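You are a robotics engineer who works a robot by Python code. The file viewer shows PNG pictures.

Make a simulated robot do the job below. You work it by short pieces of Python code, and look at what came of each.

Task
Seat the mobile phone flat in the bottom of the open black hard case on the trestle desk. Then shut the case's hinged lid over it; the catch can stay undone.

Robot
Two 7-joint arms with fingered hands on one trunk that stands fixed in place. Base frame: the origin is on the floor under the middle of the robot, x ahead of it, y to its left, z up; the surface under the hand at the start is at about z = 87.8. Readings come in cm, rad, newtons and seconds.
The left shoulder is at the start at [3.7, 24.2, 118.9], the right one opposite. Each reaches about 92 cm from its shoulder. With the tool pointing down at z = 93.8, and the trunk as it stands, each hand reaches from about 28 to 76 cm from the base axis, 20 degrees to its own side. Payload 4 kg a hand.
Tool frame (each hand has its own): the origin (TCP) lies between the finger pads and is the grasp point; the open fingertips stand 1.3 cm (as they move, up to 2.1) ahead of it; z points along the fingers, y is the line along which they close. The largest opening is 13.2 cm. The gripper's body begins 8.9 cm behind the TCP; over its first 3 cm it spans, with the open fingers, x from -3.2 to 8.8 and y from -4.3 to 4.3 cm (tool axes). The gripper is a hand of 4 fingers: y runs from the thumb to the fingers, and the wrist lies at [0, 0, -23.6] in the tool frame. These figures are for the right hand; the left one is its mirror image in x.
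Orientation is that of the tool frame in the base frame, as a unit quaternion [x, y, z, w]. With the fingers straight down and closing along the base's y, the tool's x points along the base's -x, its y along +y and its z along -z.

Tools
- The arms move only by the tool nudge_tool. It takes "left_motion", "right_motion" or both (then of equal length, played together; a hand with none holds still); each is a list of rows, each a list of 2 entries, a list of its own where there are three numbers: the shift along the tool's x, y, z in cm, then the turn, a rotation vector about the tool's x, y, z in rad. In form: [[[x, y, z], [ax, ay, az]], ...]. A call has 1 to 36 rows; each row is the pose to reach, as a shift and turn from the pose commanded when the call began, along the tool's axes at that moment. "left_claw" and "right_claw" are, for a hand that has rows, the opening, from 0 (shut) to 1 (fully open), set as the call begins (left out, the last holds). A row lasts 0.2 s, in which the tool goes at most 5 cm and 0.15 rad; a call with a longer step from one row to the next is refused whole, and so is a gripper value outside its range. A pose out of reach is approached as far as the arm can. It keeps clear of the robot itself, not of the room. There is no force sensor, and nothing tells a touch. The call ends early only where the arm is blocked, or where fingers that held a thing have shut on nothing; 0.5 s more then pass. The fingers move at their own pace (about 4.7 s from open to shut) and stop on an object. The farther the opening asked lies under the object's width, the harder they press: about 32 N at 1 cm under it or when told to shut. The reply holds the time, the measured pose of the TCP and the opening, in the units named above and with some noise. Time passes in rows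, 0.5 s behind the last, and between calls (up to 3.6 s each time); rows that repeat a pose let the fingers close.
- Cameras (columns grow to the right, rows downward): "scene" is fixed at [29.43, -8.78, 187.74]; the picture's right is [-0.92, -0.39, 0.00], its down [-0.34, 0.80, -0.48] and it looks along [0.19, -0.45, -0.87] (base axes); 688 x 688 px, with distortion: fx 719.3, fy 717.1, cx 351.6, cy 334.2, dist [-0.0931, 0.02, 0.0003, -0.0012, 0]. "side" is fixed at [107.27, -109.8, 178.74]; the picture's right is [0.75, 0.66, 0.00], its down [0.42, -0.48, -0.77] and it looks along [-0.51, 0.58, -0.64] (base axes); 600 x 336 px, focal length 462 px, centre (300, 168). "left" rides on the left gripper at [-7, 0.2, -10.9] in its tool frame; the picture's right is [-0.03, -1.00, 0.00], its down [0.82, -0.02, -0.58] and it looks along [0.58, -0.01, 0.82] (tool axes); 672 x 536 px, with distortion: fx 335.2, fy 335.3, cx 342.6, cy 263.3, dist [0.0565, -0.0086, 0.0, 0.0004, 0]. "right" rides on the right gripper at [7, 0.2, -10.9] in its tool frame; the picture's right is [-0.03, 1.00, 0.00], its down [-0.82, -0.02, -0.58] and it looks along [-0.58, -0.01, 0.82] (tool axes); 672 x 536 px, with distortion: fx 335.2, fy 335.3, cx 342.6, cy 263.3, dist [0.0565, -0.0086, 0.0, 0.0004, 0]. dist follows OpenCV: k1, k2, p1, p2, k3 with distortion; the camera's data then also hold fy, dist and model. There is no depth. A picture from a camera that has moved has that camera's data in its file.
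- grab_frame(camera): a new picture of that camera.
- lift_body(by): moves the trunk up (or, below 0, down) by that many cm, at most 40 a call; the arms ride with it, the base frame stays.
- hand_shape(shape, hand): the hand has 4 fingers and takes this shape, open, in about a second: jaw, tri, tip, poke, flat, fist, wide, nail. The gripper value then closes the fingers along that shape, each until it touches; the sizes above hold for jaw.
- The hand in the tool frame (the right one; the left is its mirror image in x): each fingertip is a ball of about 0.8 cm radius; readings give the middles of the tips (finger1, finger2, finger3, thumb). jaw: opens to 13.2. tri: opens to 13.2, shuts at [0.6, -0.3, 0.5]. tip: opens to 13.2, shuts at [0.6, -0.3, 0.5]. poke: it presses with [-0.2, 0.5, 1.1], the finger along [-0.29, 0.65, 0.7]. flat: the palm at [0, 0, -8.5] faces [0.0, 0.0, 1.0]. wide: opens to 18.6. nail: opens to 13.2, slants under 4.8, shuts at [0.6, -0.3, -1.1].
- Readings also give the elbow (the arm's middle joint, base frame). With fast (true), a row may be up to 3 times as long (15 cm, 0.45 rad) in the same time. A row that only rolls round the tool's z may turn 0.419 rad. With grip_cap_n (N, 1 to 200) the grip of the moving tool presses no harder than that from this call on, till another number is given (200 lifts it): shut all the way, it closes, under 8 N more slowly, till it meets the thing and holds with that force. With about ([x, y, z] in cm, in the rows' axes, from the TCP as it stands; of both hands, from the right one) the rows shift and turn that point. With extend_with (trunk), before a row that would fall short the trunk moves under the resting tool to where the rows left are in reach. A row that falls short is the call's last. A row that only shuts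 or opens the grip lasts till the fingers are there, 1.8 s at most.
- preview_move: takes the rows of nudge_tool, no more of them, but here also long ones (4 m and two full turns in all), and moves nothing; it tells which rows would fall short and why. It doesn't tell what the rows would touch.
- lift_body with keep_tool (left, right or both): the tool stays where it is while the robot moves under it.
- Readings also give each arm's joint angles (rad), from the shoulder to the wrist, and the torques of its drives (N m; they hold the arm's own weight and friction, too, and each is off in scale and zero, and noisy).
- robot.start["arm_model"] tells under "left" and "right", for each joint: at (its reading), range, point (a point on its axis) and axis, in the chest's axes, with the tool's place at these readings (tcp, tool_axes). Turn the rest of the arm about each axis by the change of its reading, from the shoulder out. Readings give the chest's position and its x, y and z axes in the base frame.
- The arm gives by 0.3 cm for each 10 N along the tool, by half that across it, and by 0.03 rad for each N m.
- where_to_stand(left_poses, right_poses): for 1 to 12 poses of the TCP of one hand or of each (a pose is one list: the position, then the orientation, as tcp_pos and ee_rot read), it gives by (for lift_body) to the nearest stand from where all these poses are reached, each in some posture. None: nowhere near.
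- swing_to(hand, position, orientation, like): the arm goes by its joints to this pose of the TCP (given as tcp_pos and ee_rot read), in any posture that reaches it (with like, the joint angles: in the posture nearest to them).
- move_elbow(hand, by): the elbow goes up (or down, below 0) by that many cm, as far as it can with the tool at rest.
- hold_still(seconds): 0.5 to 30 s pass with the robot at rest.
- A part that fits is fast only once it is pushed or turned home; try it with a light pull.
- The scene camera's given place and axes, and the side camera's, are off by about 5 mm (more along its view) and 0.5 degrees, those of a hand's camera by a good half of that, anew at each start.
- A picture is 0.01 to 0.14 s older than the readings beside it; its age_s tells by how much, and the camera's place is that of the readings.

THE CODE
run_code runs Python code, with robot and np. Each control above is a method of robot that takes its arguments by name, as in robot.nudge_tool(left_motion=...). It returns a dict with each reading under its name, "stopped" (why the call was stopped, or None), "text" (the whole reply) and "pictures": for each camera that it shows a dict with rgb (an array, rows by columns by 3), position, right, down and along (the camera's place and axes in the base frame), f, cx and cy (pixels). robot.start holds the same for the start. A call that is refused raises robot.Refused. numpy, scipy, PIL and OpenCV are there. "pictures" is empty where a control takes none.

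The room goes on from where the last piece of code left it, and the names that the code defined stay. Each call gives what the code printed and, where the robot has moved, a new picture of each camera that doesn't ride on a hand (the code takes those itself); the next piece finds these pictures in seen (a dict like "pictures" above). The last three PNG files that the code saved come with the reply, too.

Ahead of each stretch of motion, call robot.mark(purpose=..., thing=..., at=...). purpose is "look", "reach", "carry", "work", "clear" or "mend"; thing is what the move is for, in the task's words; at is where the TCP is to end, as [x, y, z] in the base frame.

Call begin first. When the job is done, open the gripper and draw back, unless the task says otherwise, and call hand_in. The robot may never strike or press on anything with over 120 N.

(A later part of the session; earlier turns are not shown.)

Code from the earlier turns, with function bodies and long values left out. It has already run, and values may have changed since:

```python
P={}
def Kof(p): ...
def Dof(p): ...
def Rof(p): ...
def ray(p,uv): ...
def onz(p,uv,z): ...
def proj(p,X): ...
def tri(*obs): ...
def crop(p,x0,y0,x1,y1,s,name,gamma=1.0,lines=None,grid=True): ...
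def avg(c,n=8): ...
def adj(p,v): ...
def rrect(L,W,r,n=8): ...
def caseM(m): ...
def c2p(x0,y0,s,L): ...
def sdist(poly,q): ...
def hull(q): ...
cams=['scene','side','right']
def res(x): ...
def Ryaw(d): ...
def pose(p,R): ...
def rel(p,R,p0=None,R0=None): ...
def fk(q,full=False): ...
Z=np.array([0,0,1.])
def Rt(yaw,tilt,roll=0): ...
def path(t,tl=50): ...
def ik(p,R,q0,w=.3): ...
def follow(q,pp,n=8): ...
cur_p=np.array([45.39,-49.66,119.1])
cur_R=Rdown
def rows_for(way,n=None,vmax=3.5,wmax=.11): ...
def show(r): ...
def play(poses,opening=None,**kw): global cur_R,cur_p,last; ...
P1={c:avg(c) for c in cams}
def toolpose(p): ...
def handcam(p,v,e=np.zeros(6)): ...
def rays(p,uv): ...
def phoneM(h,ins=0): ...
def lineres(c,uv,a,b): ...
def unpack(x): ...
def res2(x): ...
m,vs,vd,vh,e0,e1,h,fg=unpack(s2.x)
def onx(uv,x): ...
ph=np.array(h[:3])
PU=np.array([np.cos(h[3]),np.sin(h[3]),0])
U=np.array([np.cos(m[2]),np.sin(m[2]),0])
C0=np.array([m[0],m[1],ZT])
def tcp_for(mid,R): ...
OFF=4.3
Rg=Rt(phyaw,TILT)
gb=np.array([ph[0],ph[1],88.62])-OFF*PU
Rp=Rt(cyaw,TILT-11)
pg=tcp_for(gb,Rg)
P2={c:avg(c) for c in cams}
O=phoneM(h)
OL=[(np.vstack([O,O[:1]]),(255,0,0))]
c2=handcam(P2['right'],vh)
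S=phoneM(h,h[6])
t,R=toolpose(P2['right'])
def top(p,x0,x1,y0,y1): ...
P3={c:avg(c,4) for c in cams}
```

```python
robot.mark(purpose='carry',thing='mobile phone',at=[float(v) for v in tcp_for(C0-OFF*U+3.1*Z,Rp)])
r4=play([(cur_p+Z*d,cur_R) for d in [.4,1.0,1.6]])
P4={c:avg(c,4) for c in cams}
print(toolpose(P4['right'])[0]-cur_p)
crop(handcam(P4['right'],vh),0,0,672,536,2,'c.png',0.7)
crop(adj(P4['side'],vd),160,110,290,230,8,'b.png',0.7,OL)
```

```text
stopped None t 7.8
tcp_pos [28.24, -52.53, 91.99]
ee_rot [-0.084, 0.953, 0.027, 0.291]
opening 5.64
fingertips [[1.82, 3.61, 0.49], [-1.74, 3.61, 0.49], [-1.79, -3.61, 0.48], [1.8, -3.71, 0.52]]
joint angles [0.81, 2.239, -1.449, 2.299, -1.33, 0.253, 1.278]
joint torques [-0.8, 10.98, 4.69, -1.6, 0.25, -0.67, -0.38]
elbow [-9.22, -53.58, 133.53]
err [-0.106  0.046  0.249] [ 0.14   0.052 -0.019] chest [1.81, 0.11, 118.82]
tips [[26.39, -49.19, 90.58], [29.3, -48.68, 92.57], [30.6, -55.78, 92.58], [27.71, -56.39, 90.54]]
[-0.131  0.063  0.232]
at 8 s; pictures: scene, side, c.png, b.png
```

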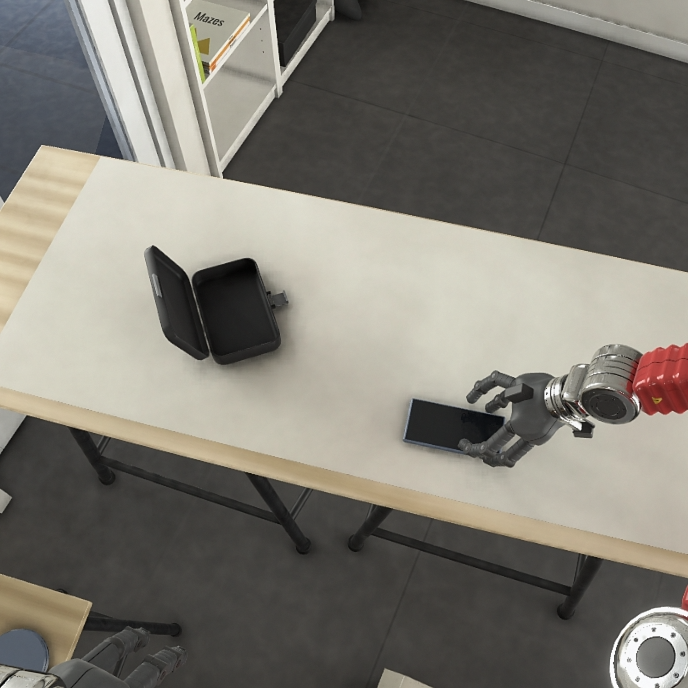

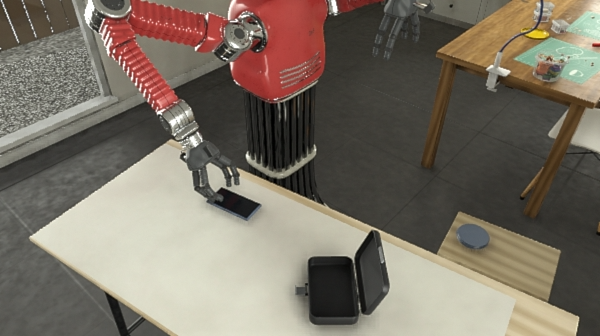

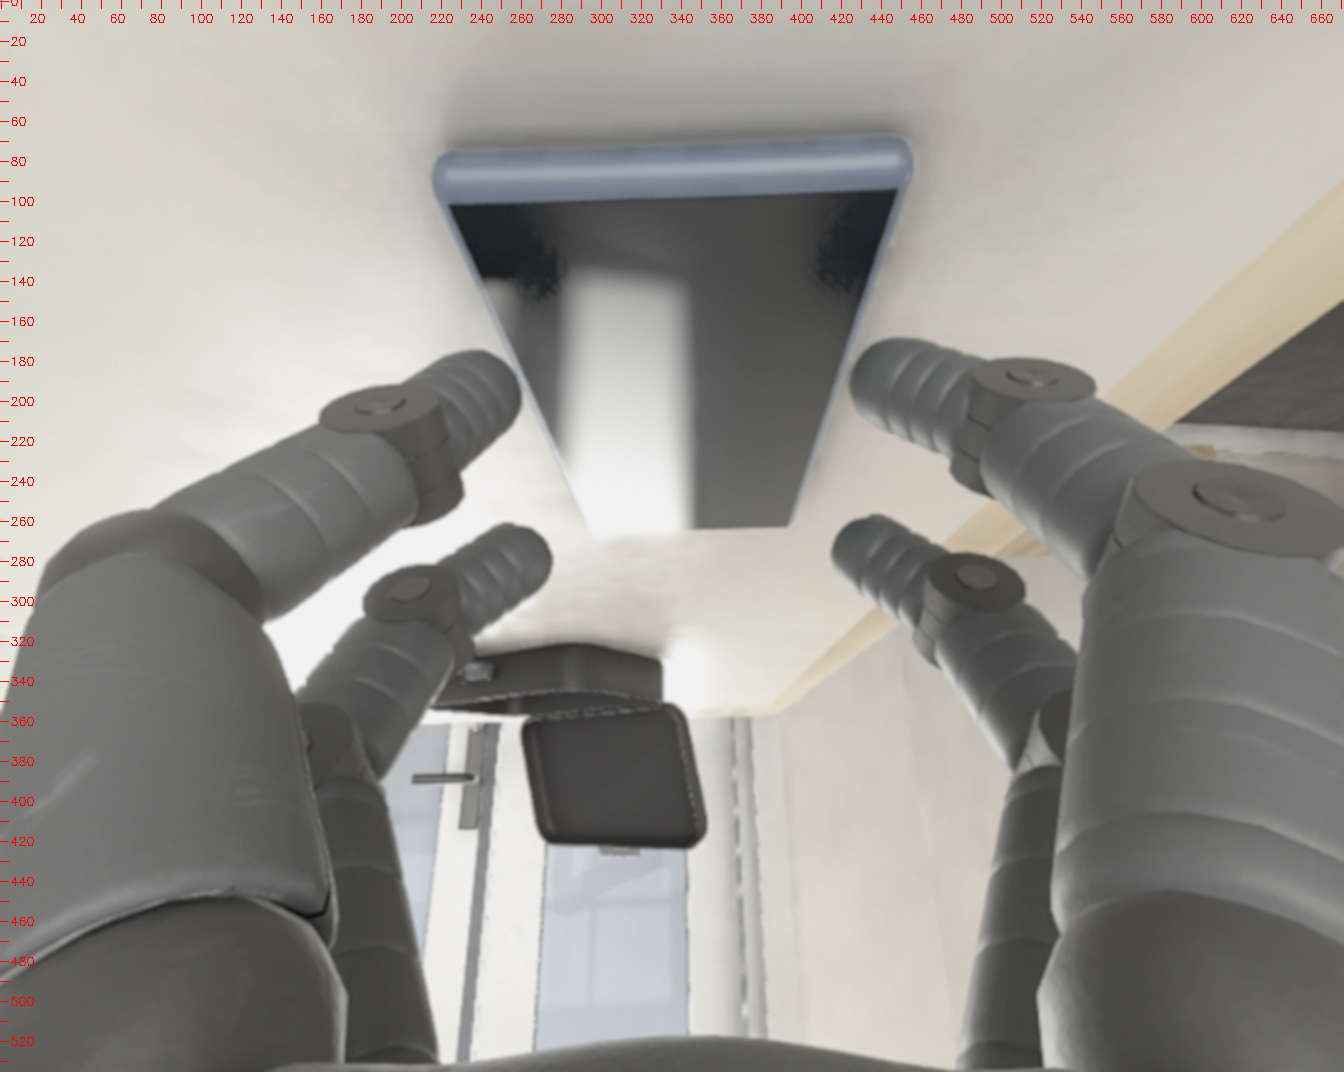

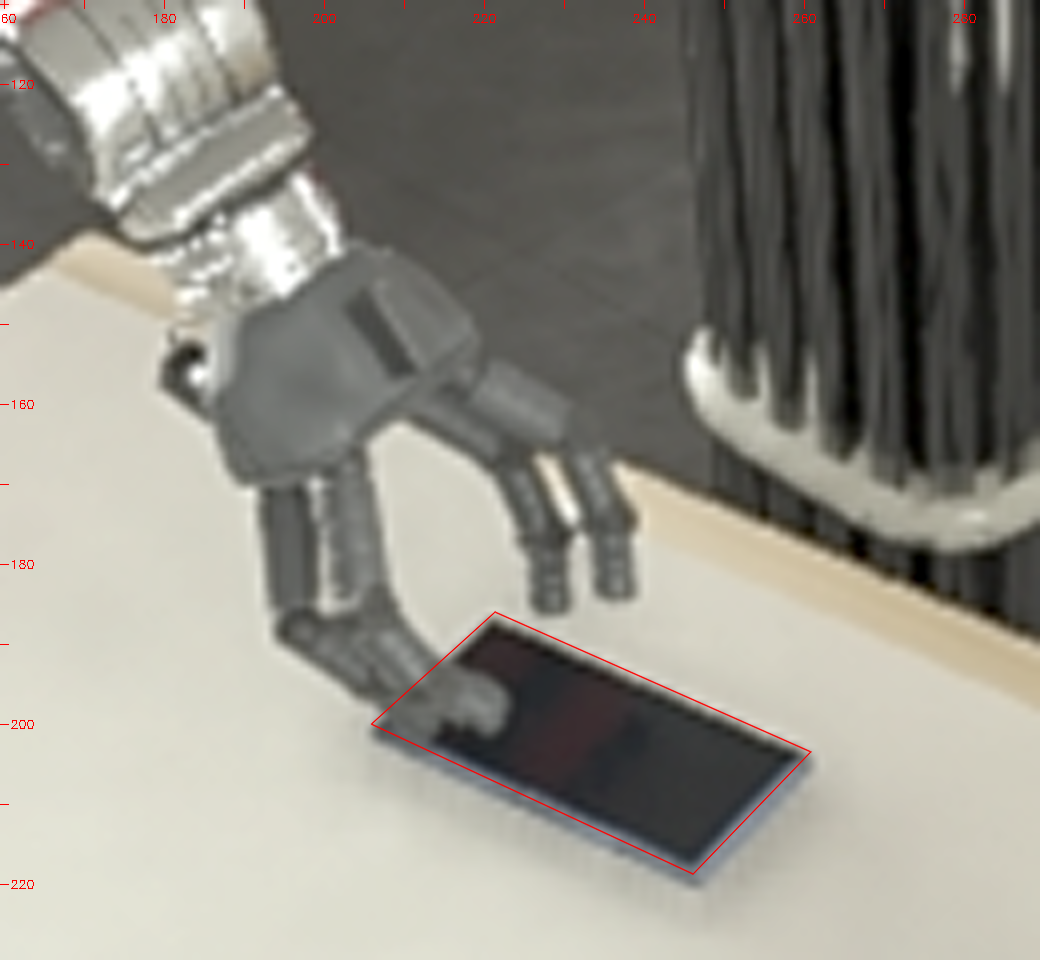

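```python
BALL=np.array([1.8,0,.52])
gb=np.array([ph[0],ph[1],88.17])-OFF*PU+np.array([0,-.05,0])
pg=tcp_for(gb,Rg);print(pg,cur_p)
robot.mark(purpose='mend',thing='mobile phone',at=[float(v) for v in pg])
p0=cur_p.copy()
r5=play([(p0+(pg-p0)*s_,Rg) for s_ in [.1,.25,.45,.7,.9,1]],opening=7.9)
P5={c:avg(c,4) for c in cams}
print(toolpose(P5['right'])[0]-cur_p)
crop(handcam(P5['right'],vh),0,0,672,536,2,'c.png',0.7,OL)
def nearedge(p,x,y0,y1):
    c=p['frgb'][y0:y1,x-3:x+4,2].mean(1);d=np.diff(c);i=np.argmin(d);w=np.maximum(0,-d[i-2:i+3]);return y0+.5+(w*np.arange(i-2,i+3)).sum()/w.sum()
for n,p,a,b in [('P2',P2,128,150),('P3',P3,128,150),('P4',P4,88,110),('P5',P5,135,165)]:
    y=nearedge(p['right'],385,a,b);c=handcam(p['right'],vh);print(n,y,onz(c,(385,y),88.6)@PU,toolpose(p['right'])[0])
```

```text
[ 28.401 -52.617  89.608] [ 28.346 -52.576  91.741]
stopped None t 9.2
tcp_pos [28.25, -52.29, 90.11]
ee_rot [-0.084, 0.952, 0.029, 0.292]
opening 7.83
fingertips [[1.78, 4.69, 0.56], [-1.73, 4.69, 0.56], [-1.77, -4.76, 0.59], [1.81, -4.69, 0.48]]
joint angles [0.757, 2.203, -1.463, 2.285, -1.389, 0.187, 1.328]
joint torques [-3.58, 9.09, 1.27, -0.51, -0.08, 0.69, -0.56]
elbow [-7.87, -54.47, 133.5]
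err [-0.151  0.327  0.502] [ 0.371 -0.071  0.054] chest [1.77, 0.06, 118.81]
tips [[26.28, -47.87, 88.68], [29.14, -47.37, 90.65], [30.86, -56.66, 90.59], [27.87, -57.11, 88.67]]
[-0.166  0.236  0.528]
P2 138.97462001720677 14.911667427632887 [ 28.427 -52.573  90.166]
P3 137.74531095755182 14.769652955327377 [ 28.31  -52.511  90.171]
P4 96.55584826132771 15.02593429106584 [ 28.215 -52.514  91.972]
P5 142.07853403141362 14.841912215100312 [ 28.235 -52.381  90.136]
at 9 s; pictures: scene, side, c.png
```

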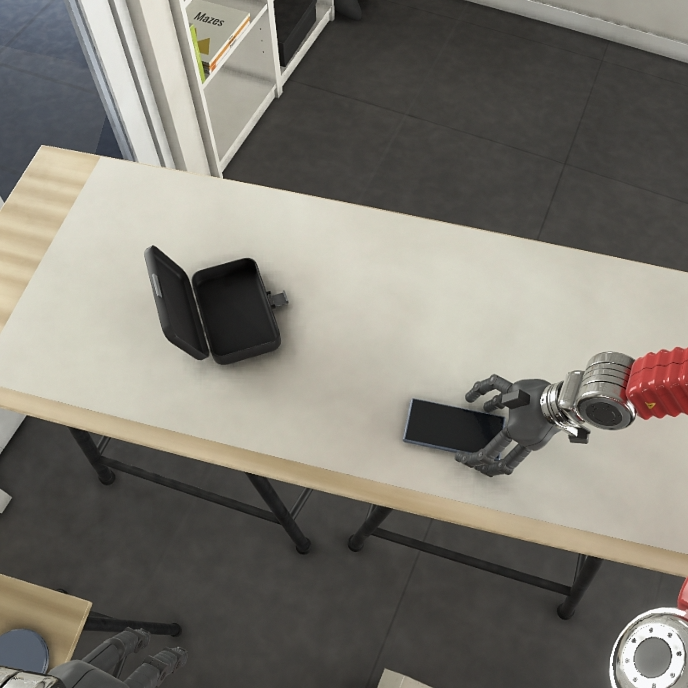

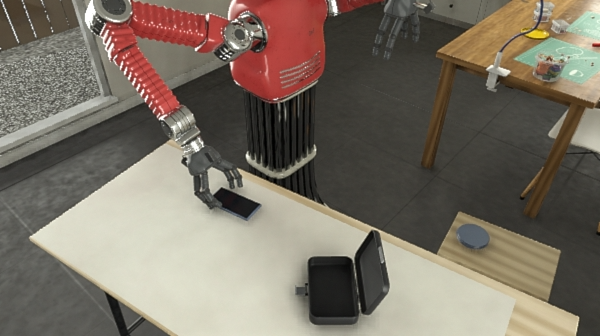

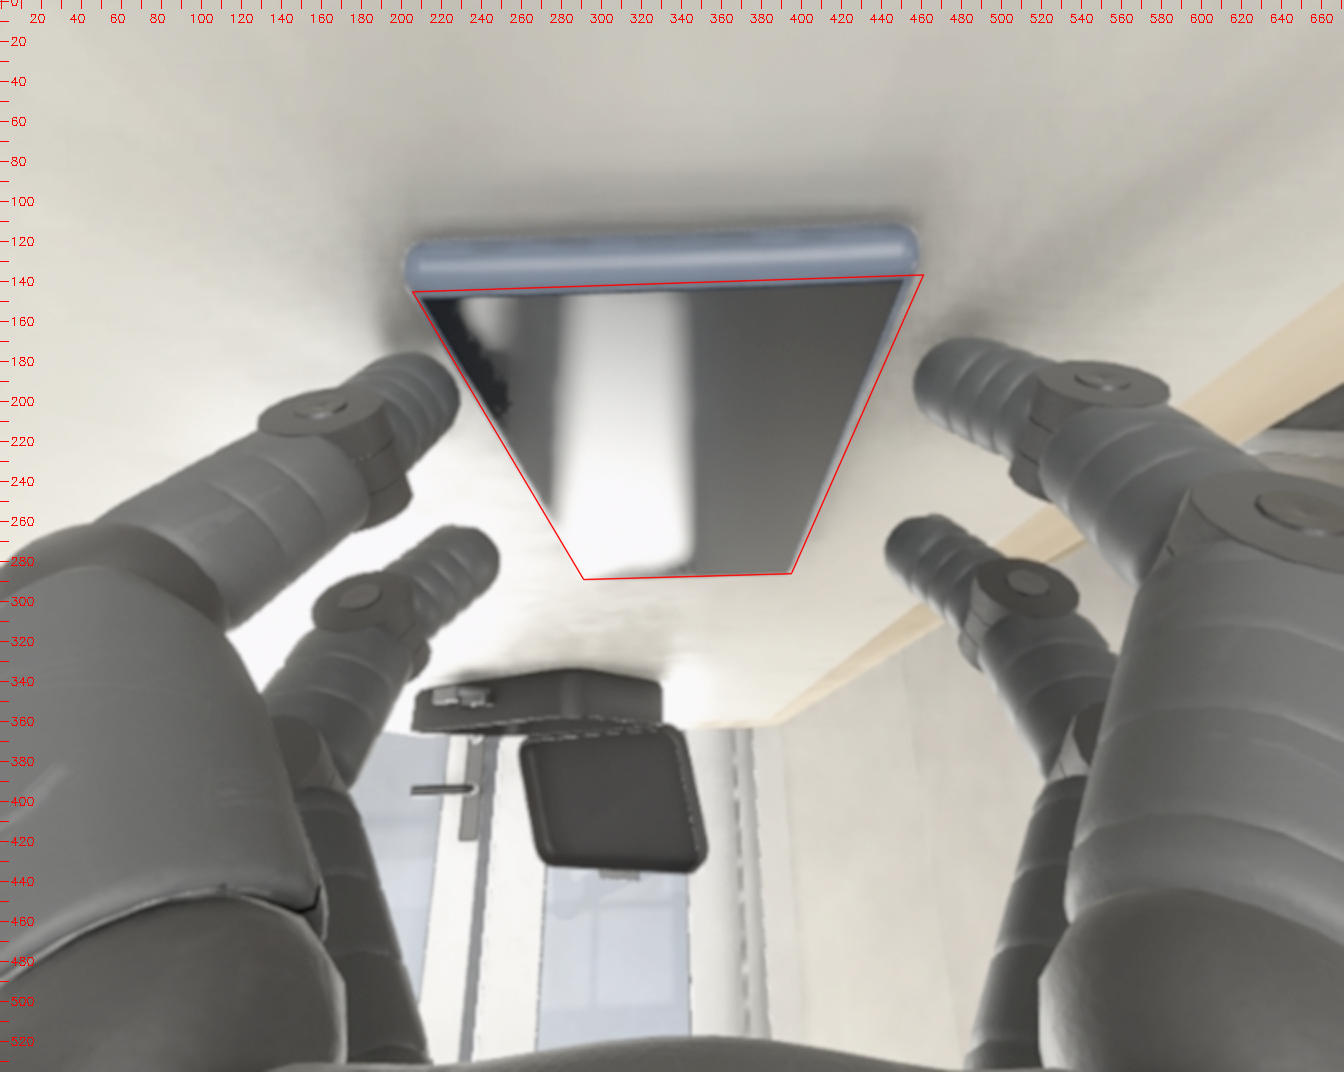

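```python
p1=cur_p+np.array([0,-.08,.22])
r6=play([(p1,Rg),(p1,Rg)],opening=0,grip_cap_n=18)
P6={c:avg(c,4) for c in cams}
print(toolpose(P6['right'])[0]-cur_p)
crop(handcam(P6['right'],vh),0,0,672,536,2,'c.png',0.7)
crop(P3['right'],190,100,510,240,4,'a.png',0.7)
crop(P6['right'],190,100,510,240,4,'b.png',0.7)
```

```text
stopped None t 10.1
tcp_pos [28.21, -52.25, 90.13]
ee_rot [-0.083, 0.953, 0.031, 0.291]
opening 7.14
fingertips [[1.74, 4.6, 0.47], [-1.79, 3.9, 0.61], [-1.79, -3.82, 0.57], [1.87, -4.59, 0.45]]
joint angles [0.761, 2.204, -1.464, 2.286, -1.382, 0.192, 1.323]
joint torques [-2.58, 11.51, 3.4, -1.65, -0.23, -0.28, -0.45]
elbow [-7.9, -54.65, 133.15]
err [-0.191  0.447  0.302] [0.61  0.094 0.005] chest [1.81, 0.05, 118.8]
tips [[26.24, -47.92, 88.82], [29.32, -48.1, 90.67], [30.66, -55.7, 90.62], [27.74, -56.98, 88.66]]
[-0.206  0.362  0.327]
at 10 s; pictures: scene, side, c.png, a.png, b.png
```

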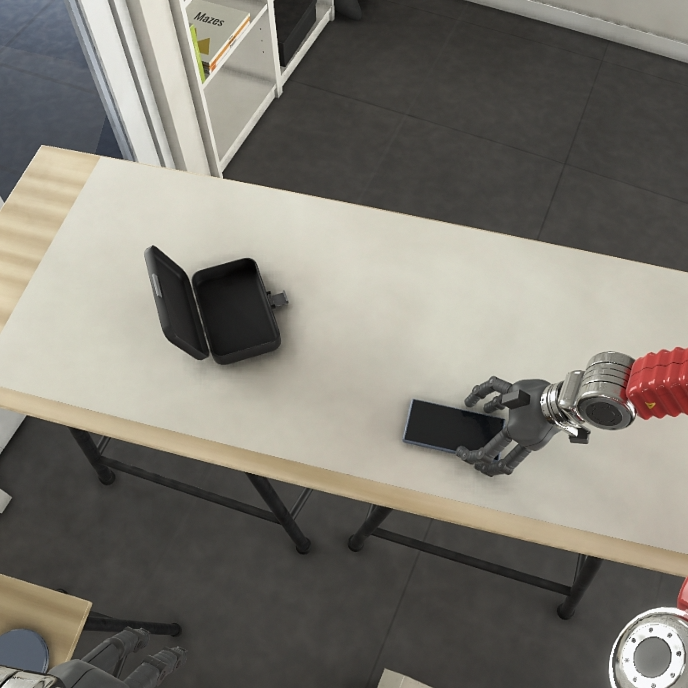

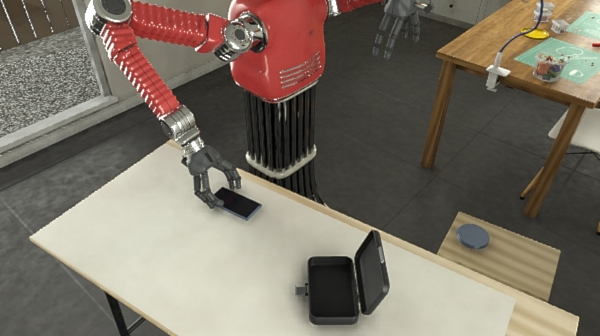

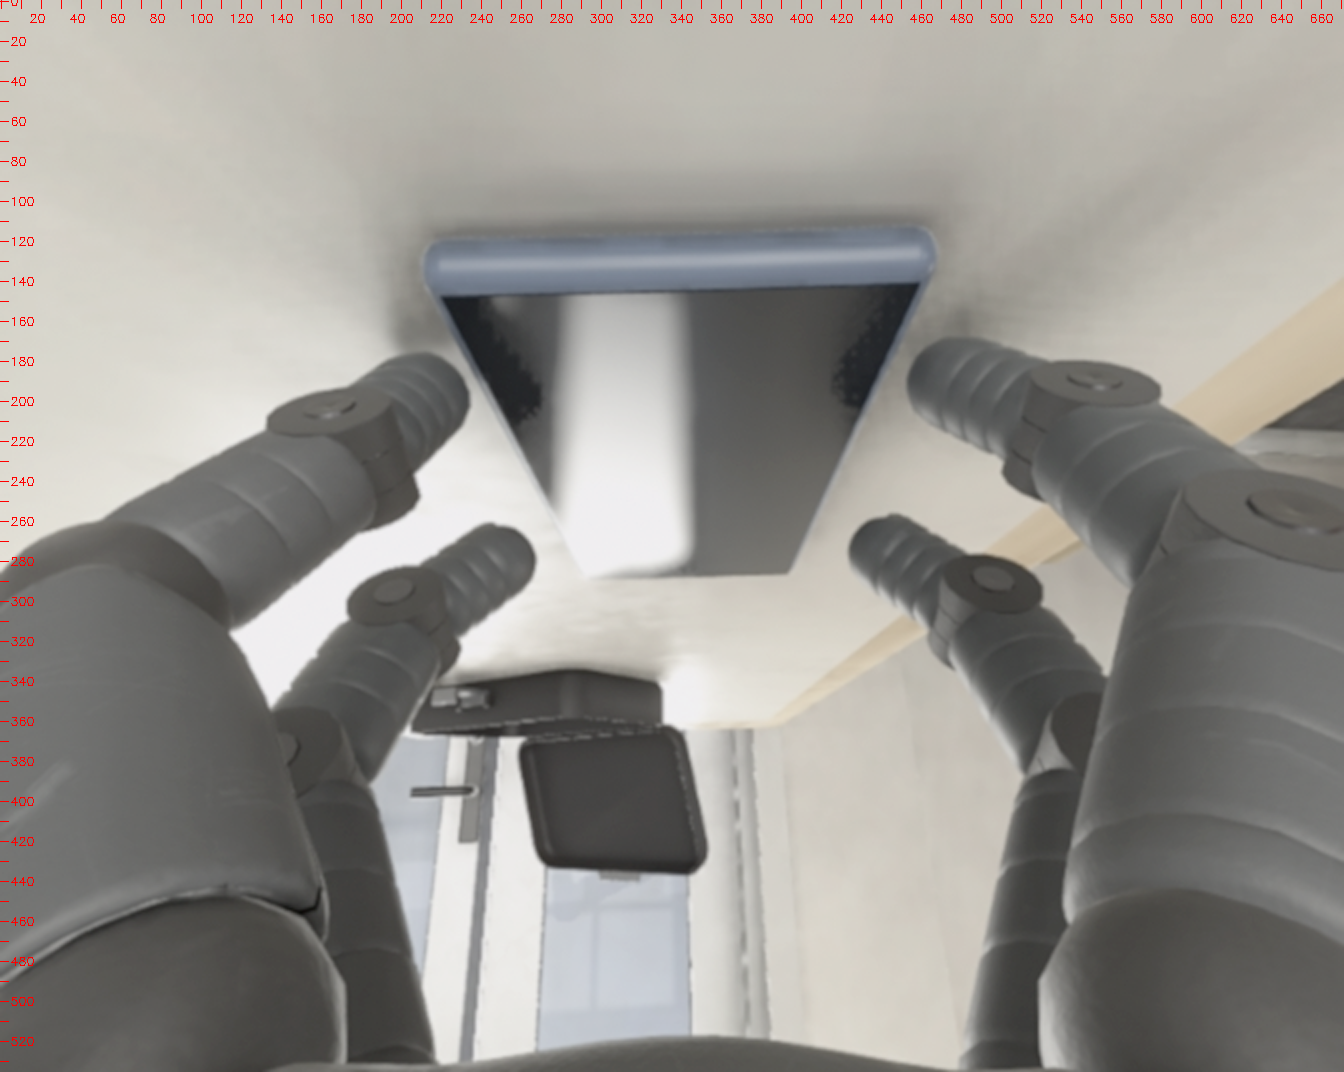

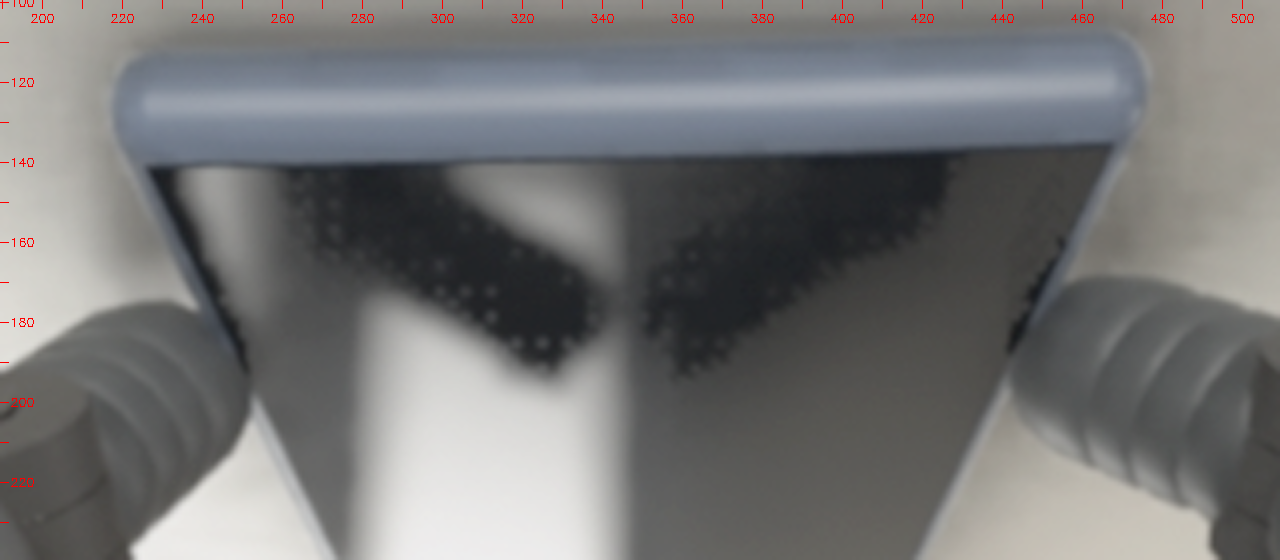

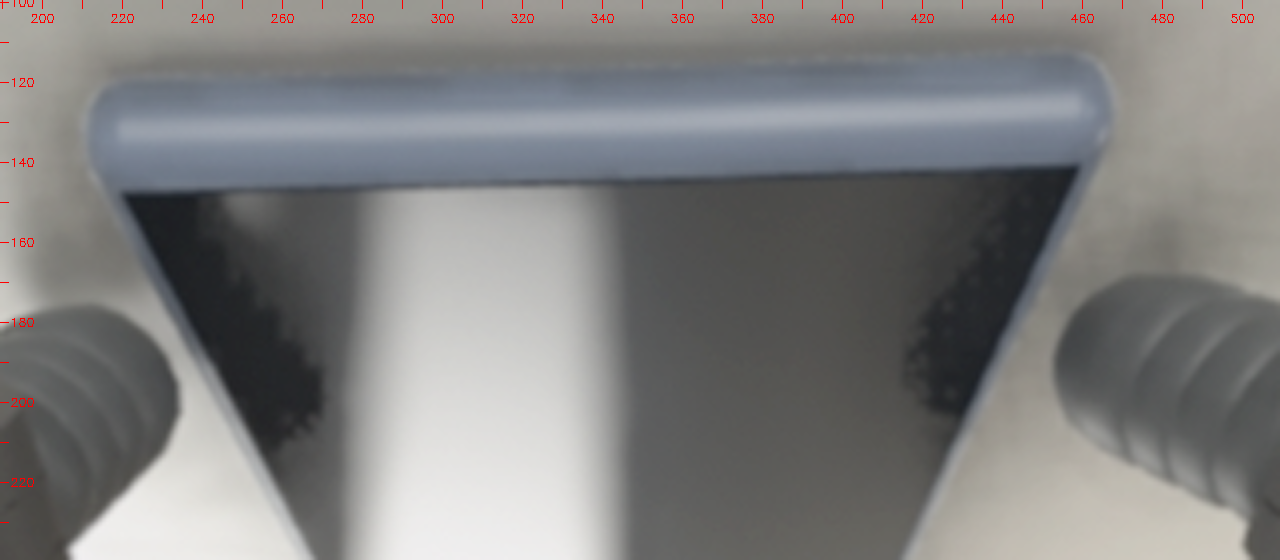

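```python
r7=play([(cur_p,cur_R)],opening=0)
P7={c:avg(c,4) for c in cams}
print(toolpose(P7['right'])[0]-cur_p)
def edge(c):
    d=np.abs(np.diff(c));i=np.argmax(d[1:-1])+1;w=d[i-1:i+2];return .5+(w*np.arange(i-1,i+2)).sum()/w.sum()
for n,p in [('P',P),('P2',P2),('P3',P3),('P4',P4),('P5',P5),('P6',P6),('P7',P7)]:
    g=p['scene']['frgb'].mean(2)
    print(n,[round(np.mean([y0+edge(g[y0:y0+12,x]) for x in range(x0,x0+5)]),2) for x0,y0 in [(416,394),(450,401),(474,406)]],round(np.mean([402+edge(g[y,402:416]) for y in range(415,420)]),2))
crop(handcam(P7['right'],vh),0,0,672,536,2,'c.png',0.7)
crop(P5['right'],190,100,510,240,4,'a.png',0.7)
crop(P7['right'],190,100,510,240,4,'b.png',0.7)
```

```text
stopped None t 10.8
tcp_pos [28.2, -52.26, 90.12]
ee_rot [-0.083, 0.953, 0.03, 0.291]
opening 6.34
fingertips [[1.81, 4.56, 0.52], [-1.88, 2.92, 0.61], [-1.81, -2.87, 0.58], [1.87, -4.59, 0.45]]
joint angles [0.759, 2.204, -1.464, 2.286, -1.386, 0.19, 1.325]
joint torques [-2.46, 11.6, 3.96, -2.09, -0.19, -0.35, -0.39]
elbow [-7.98, -54.66, 133.22]
err [-0.201  0.437  0.292] [ 0.501  0.084 -0.028] chest [1.81, 0.05, 118.8]
tips [[26.21, -47.97, 88.72], [29.56, -49.06, 90.69], [30.5, -54.77, 90.63], [27.73, -56.99, 88.66]]
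[-0.215  0.342  0.319]
P [np.float64(399.33), np.float64(406.39), np.float64(411.29)] 409.15
P2 [np.float64(399.32), np.float64(406.38), np.float64(411.48)] 409.16
P3 [np.float64(399.57), np.float64(407.06), np.float64(412.36)] 409.15
P4 [np.float64(399.21), np.float64(406.04), np.float64(410.96)] 408.84
P5 [np.float64(399.21), np.float64(406.06), np.float64(411.19)] 408.83
P6 [np.float64(399.74), np.float64(407.12), np.float64(412.64)] 408.73
P7 [np.float64(399.73), np.float64(407.12), np.float64(412.7)] 408.74
at 11 s; pictures: scene, side, c.png, a.png, b.png
```

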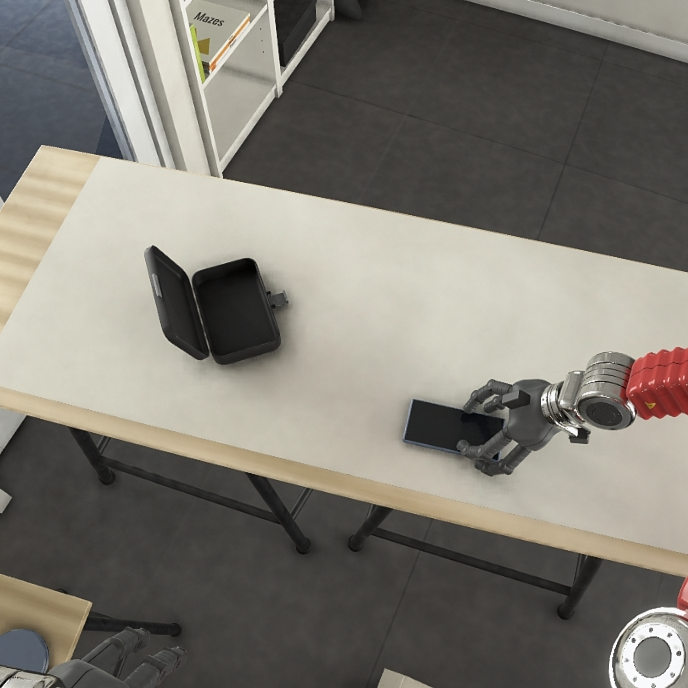

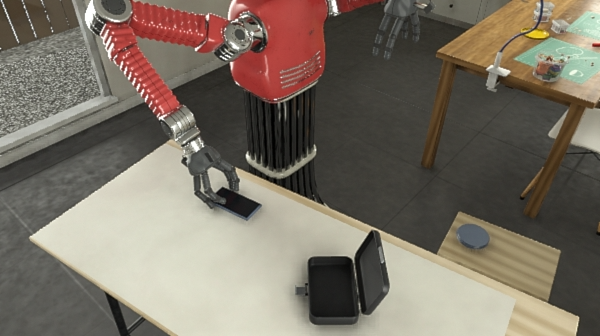

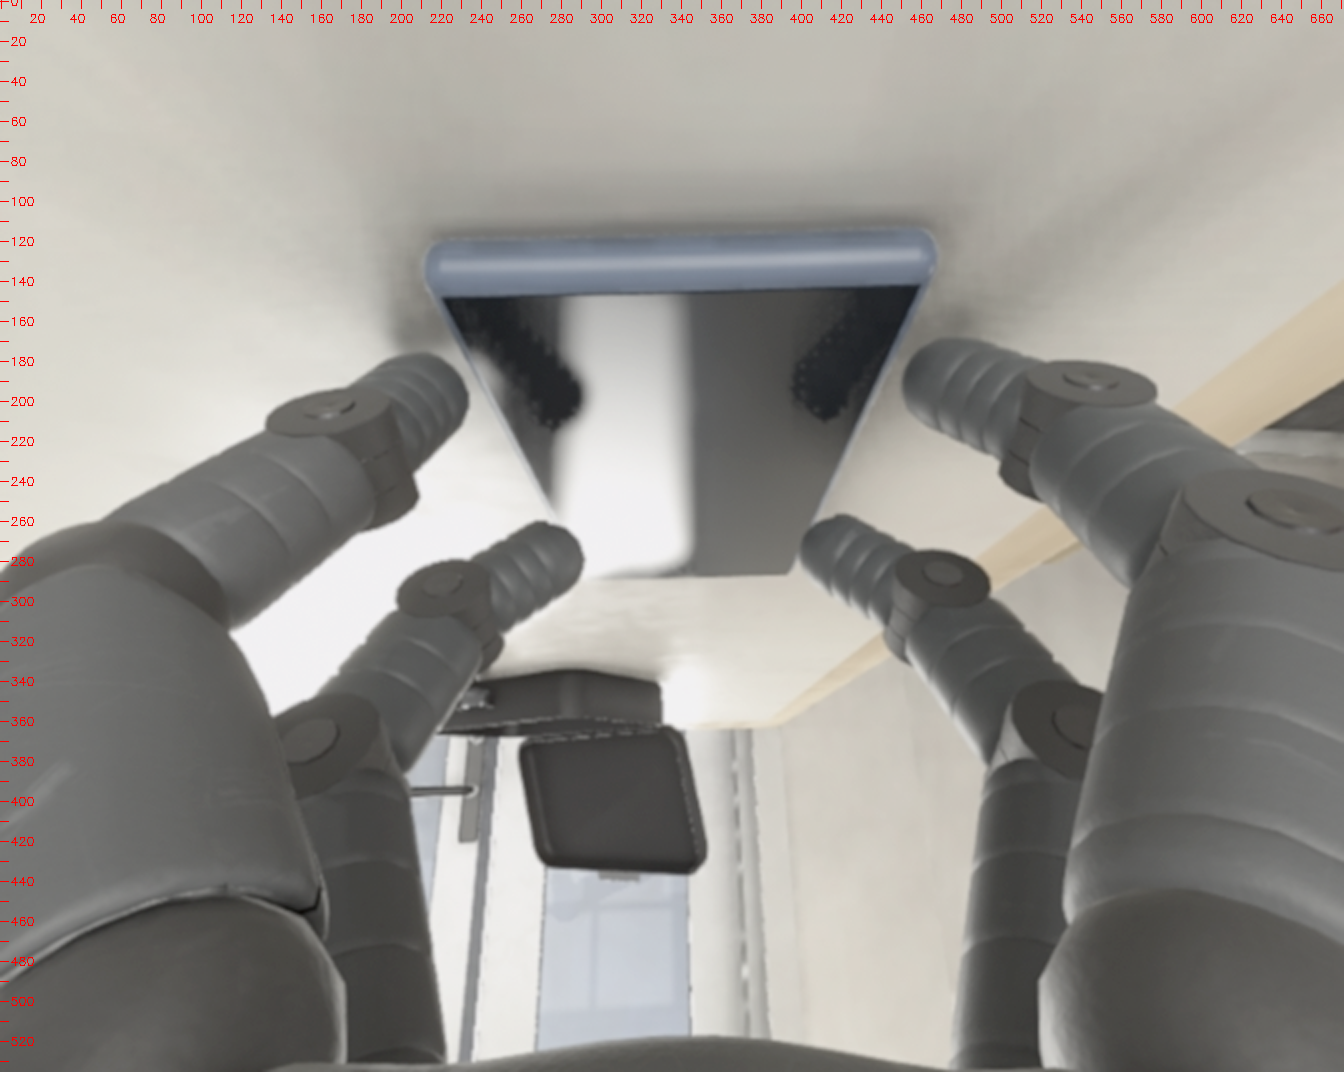

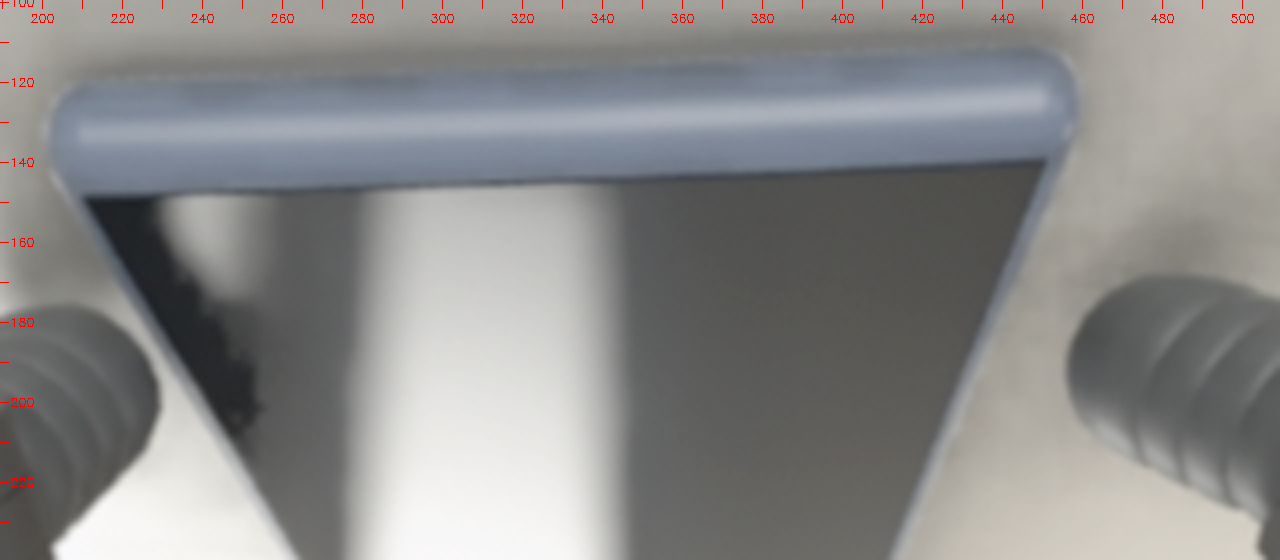

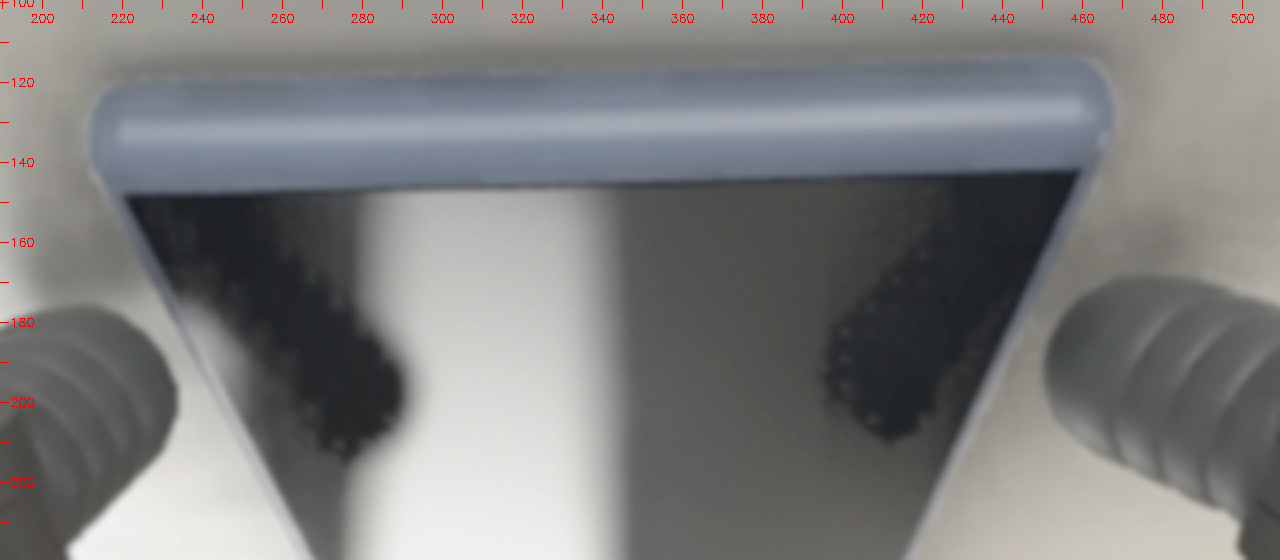

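```python
p1=cur_p+np.array([-.08,.22,.17])
r8=play([(p1,Rg)],opening=0)
P8={c:avg(c,4) for c in cams}
print(toolpose(P8['right'])[0]-cur_p)
crop(handcam(P8['right'],vh),0,0,672,536,2,'c.png',0.7)
crop(P8['right'],190,100,510,240,4,'b.png',0.7)
```

```text
stopped None t 11.5
tcp_pos [28.27, -52.22, 90.17]
ee_rot [-0.083, 0.953, 0.03, 0.29]
opening 5.48
fingertips [[1.85, 4.21, 0.47], [-1.79, 1.72, 0.55], [-1.82, -1.67, 0.58], [1.87, -4.59, 0.45]]
joint angles [0.75, 2.206, -1.457, 2.292, -1.393, 0.187, 1.333]
joint torques [-1.44, 10.85, 4.1, -1.6, -0.16, -0.62, -0.37]
elbow [-7.83, -54.46, 133.39]
err [-0.051  0.257  0.172] [ 0.492  0.193 -0.025] chest [1.82, 0.04, 118.8]
tips [[26.27, -48.29, 88.79], [29.73, -50.22, 90.73], [30.37, -53.55, 90.69], [27.79, -56.95, 88.71]]
[-0.076  0.157  0.204]
at 12 s; pictures: scene, side, c.png, b.png
```

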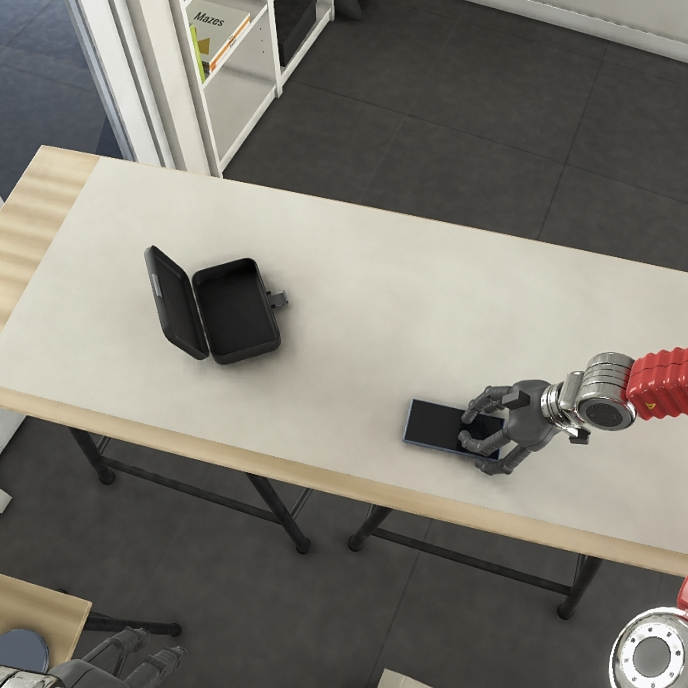

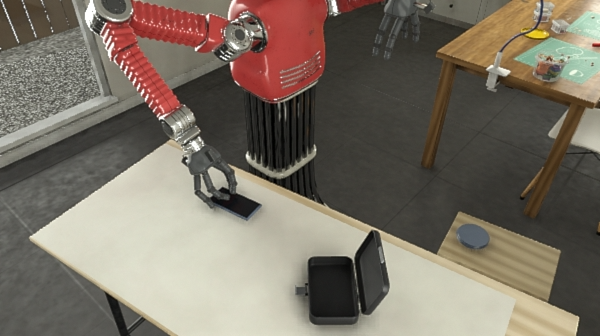

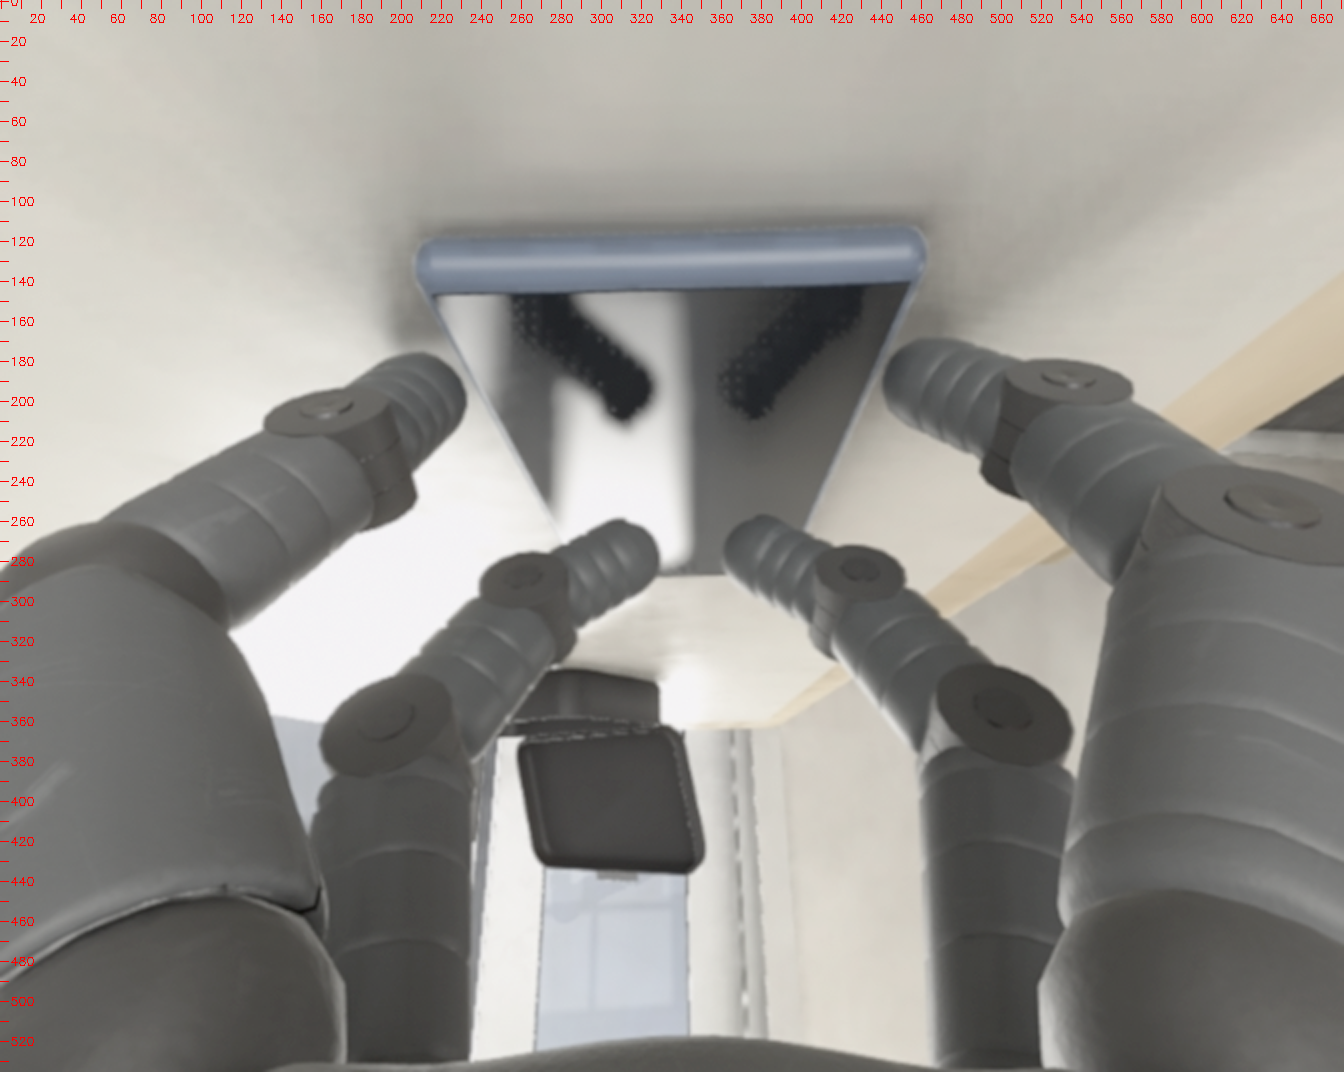

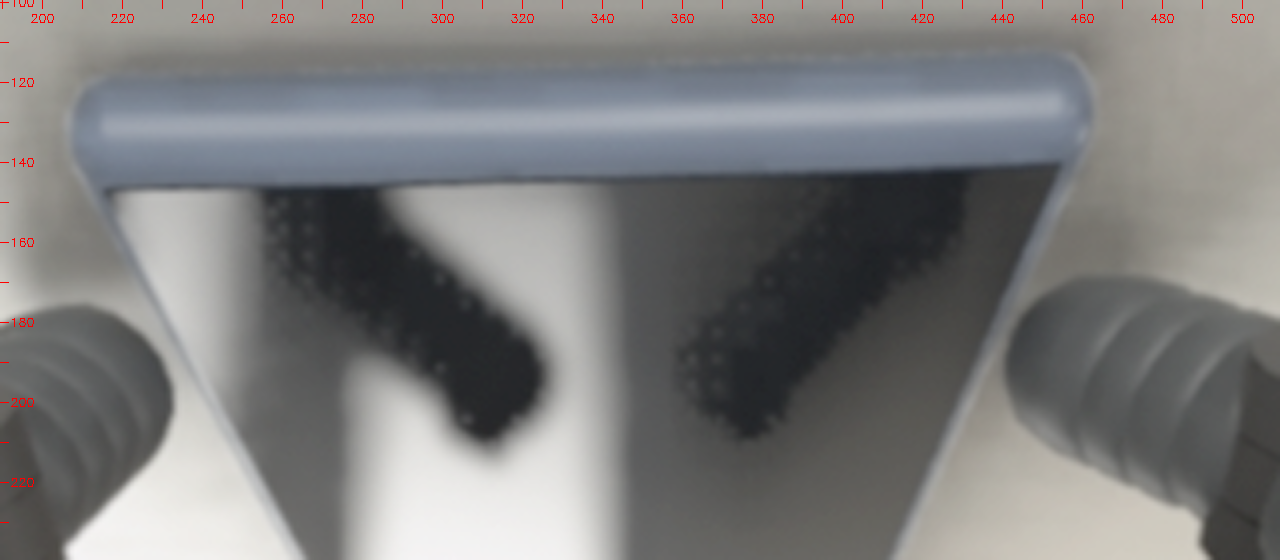

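```python
r9=robot.hold_still(seconds=1.0);show(r9)
P9={c:avg(c,4) for c in cams}
print(toolpose(P9['right'])[0]-cur_p)
crop(handcam(P9['right'],vh),0,0,672,536,2,'c.png',0.7)
crop(P9['right'],190,100,510,240,4,'b.png',0.7)
```

```text
stopped None t 13.0
tcp_pos [28.24, -52.18, 90.36]
ee_rot [-0.085, 0.953, 0.027, 0.291]
opening 4.32
fingertips [[1.8, 3.89, 0.59], [-1.8, 0.42, 0.43], [-1.77, -0.53, 0.44], [1.8, -4.24, 0.44]]
joint angles [0.744, 2.208, -1.454, 2.292, -1.401, 0.18, 1.34]
joint torques [-1.87, 11.77, 3.81, -1.16, -0.02, -0.33, -0.34]
elbow [-7.66, -54.46, 133.47]
err [-0.081  0.297  0.362] [0.107 0.049 0.09 ] chest [1.82, 0.03, 118.8]
tips [[26.4, -48.56, 88.87], [29.87, -51.46, 91.01], [30.02, -52.4, 90.98], [27.77, -56.57, 88.98]]
[0.073 0.259 0.248]
at 13 s; pictures: scene, side, c.png, b.png
```

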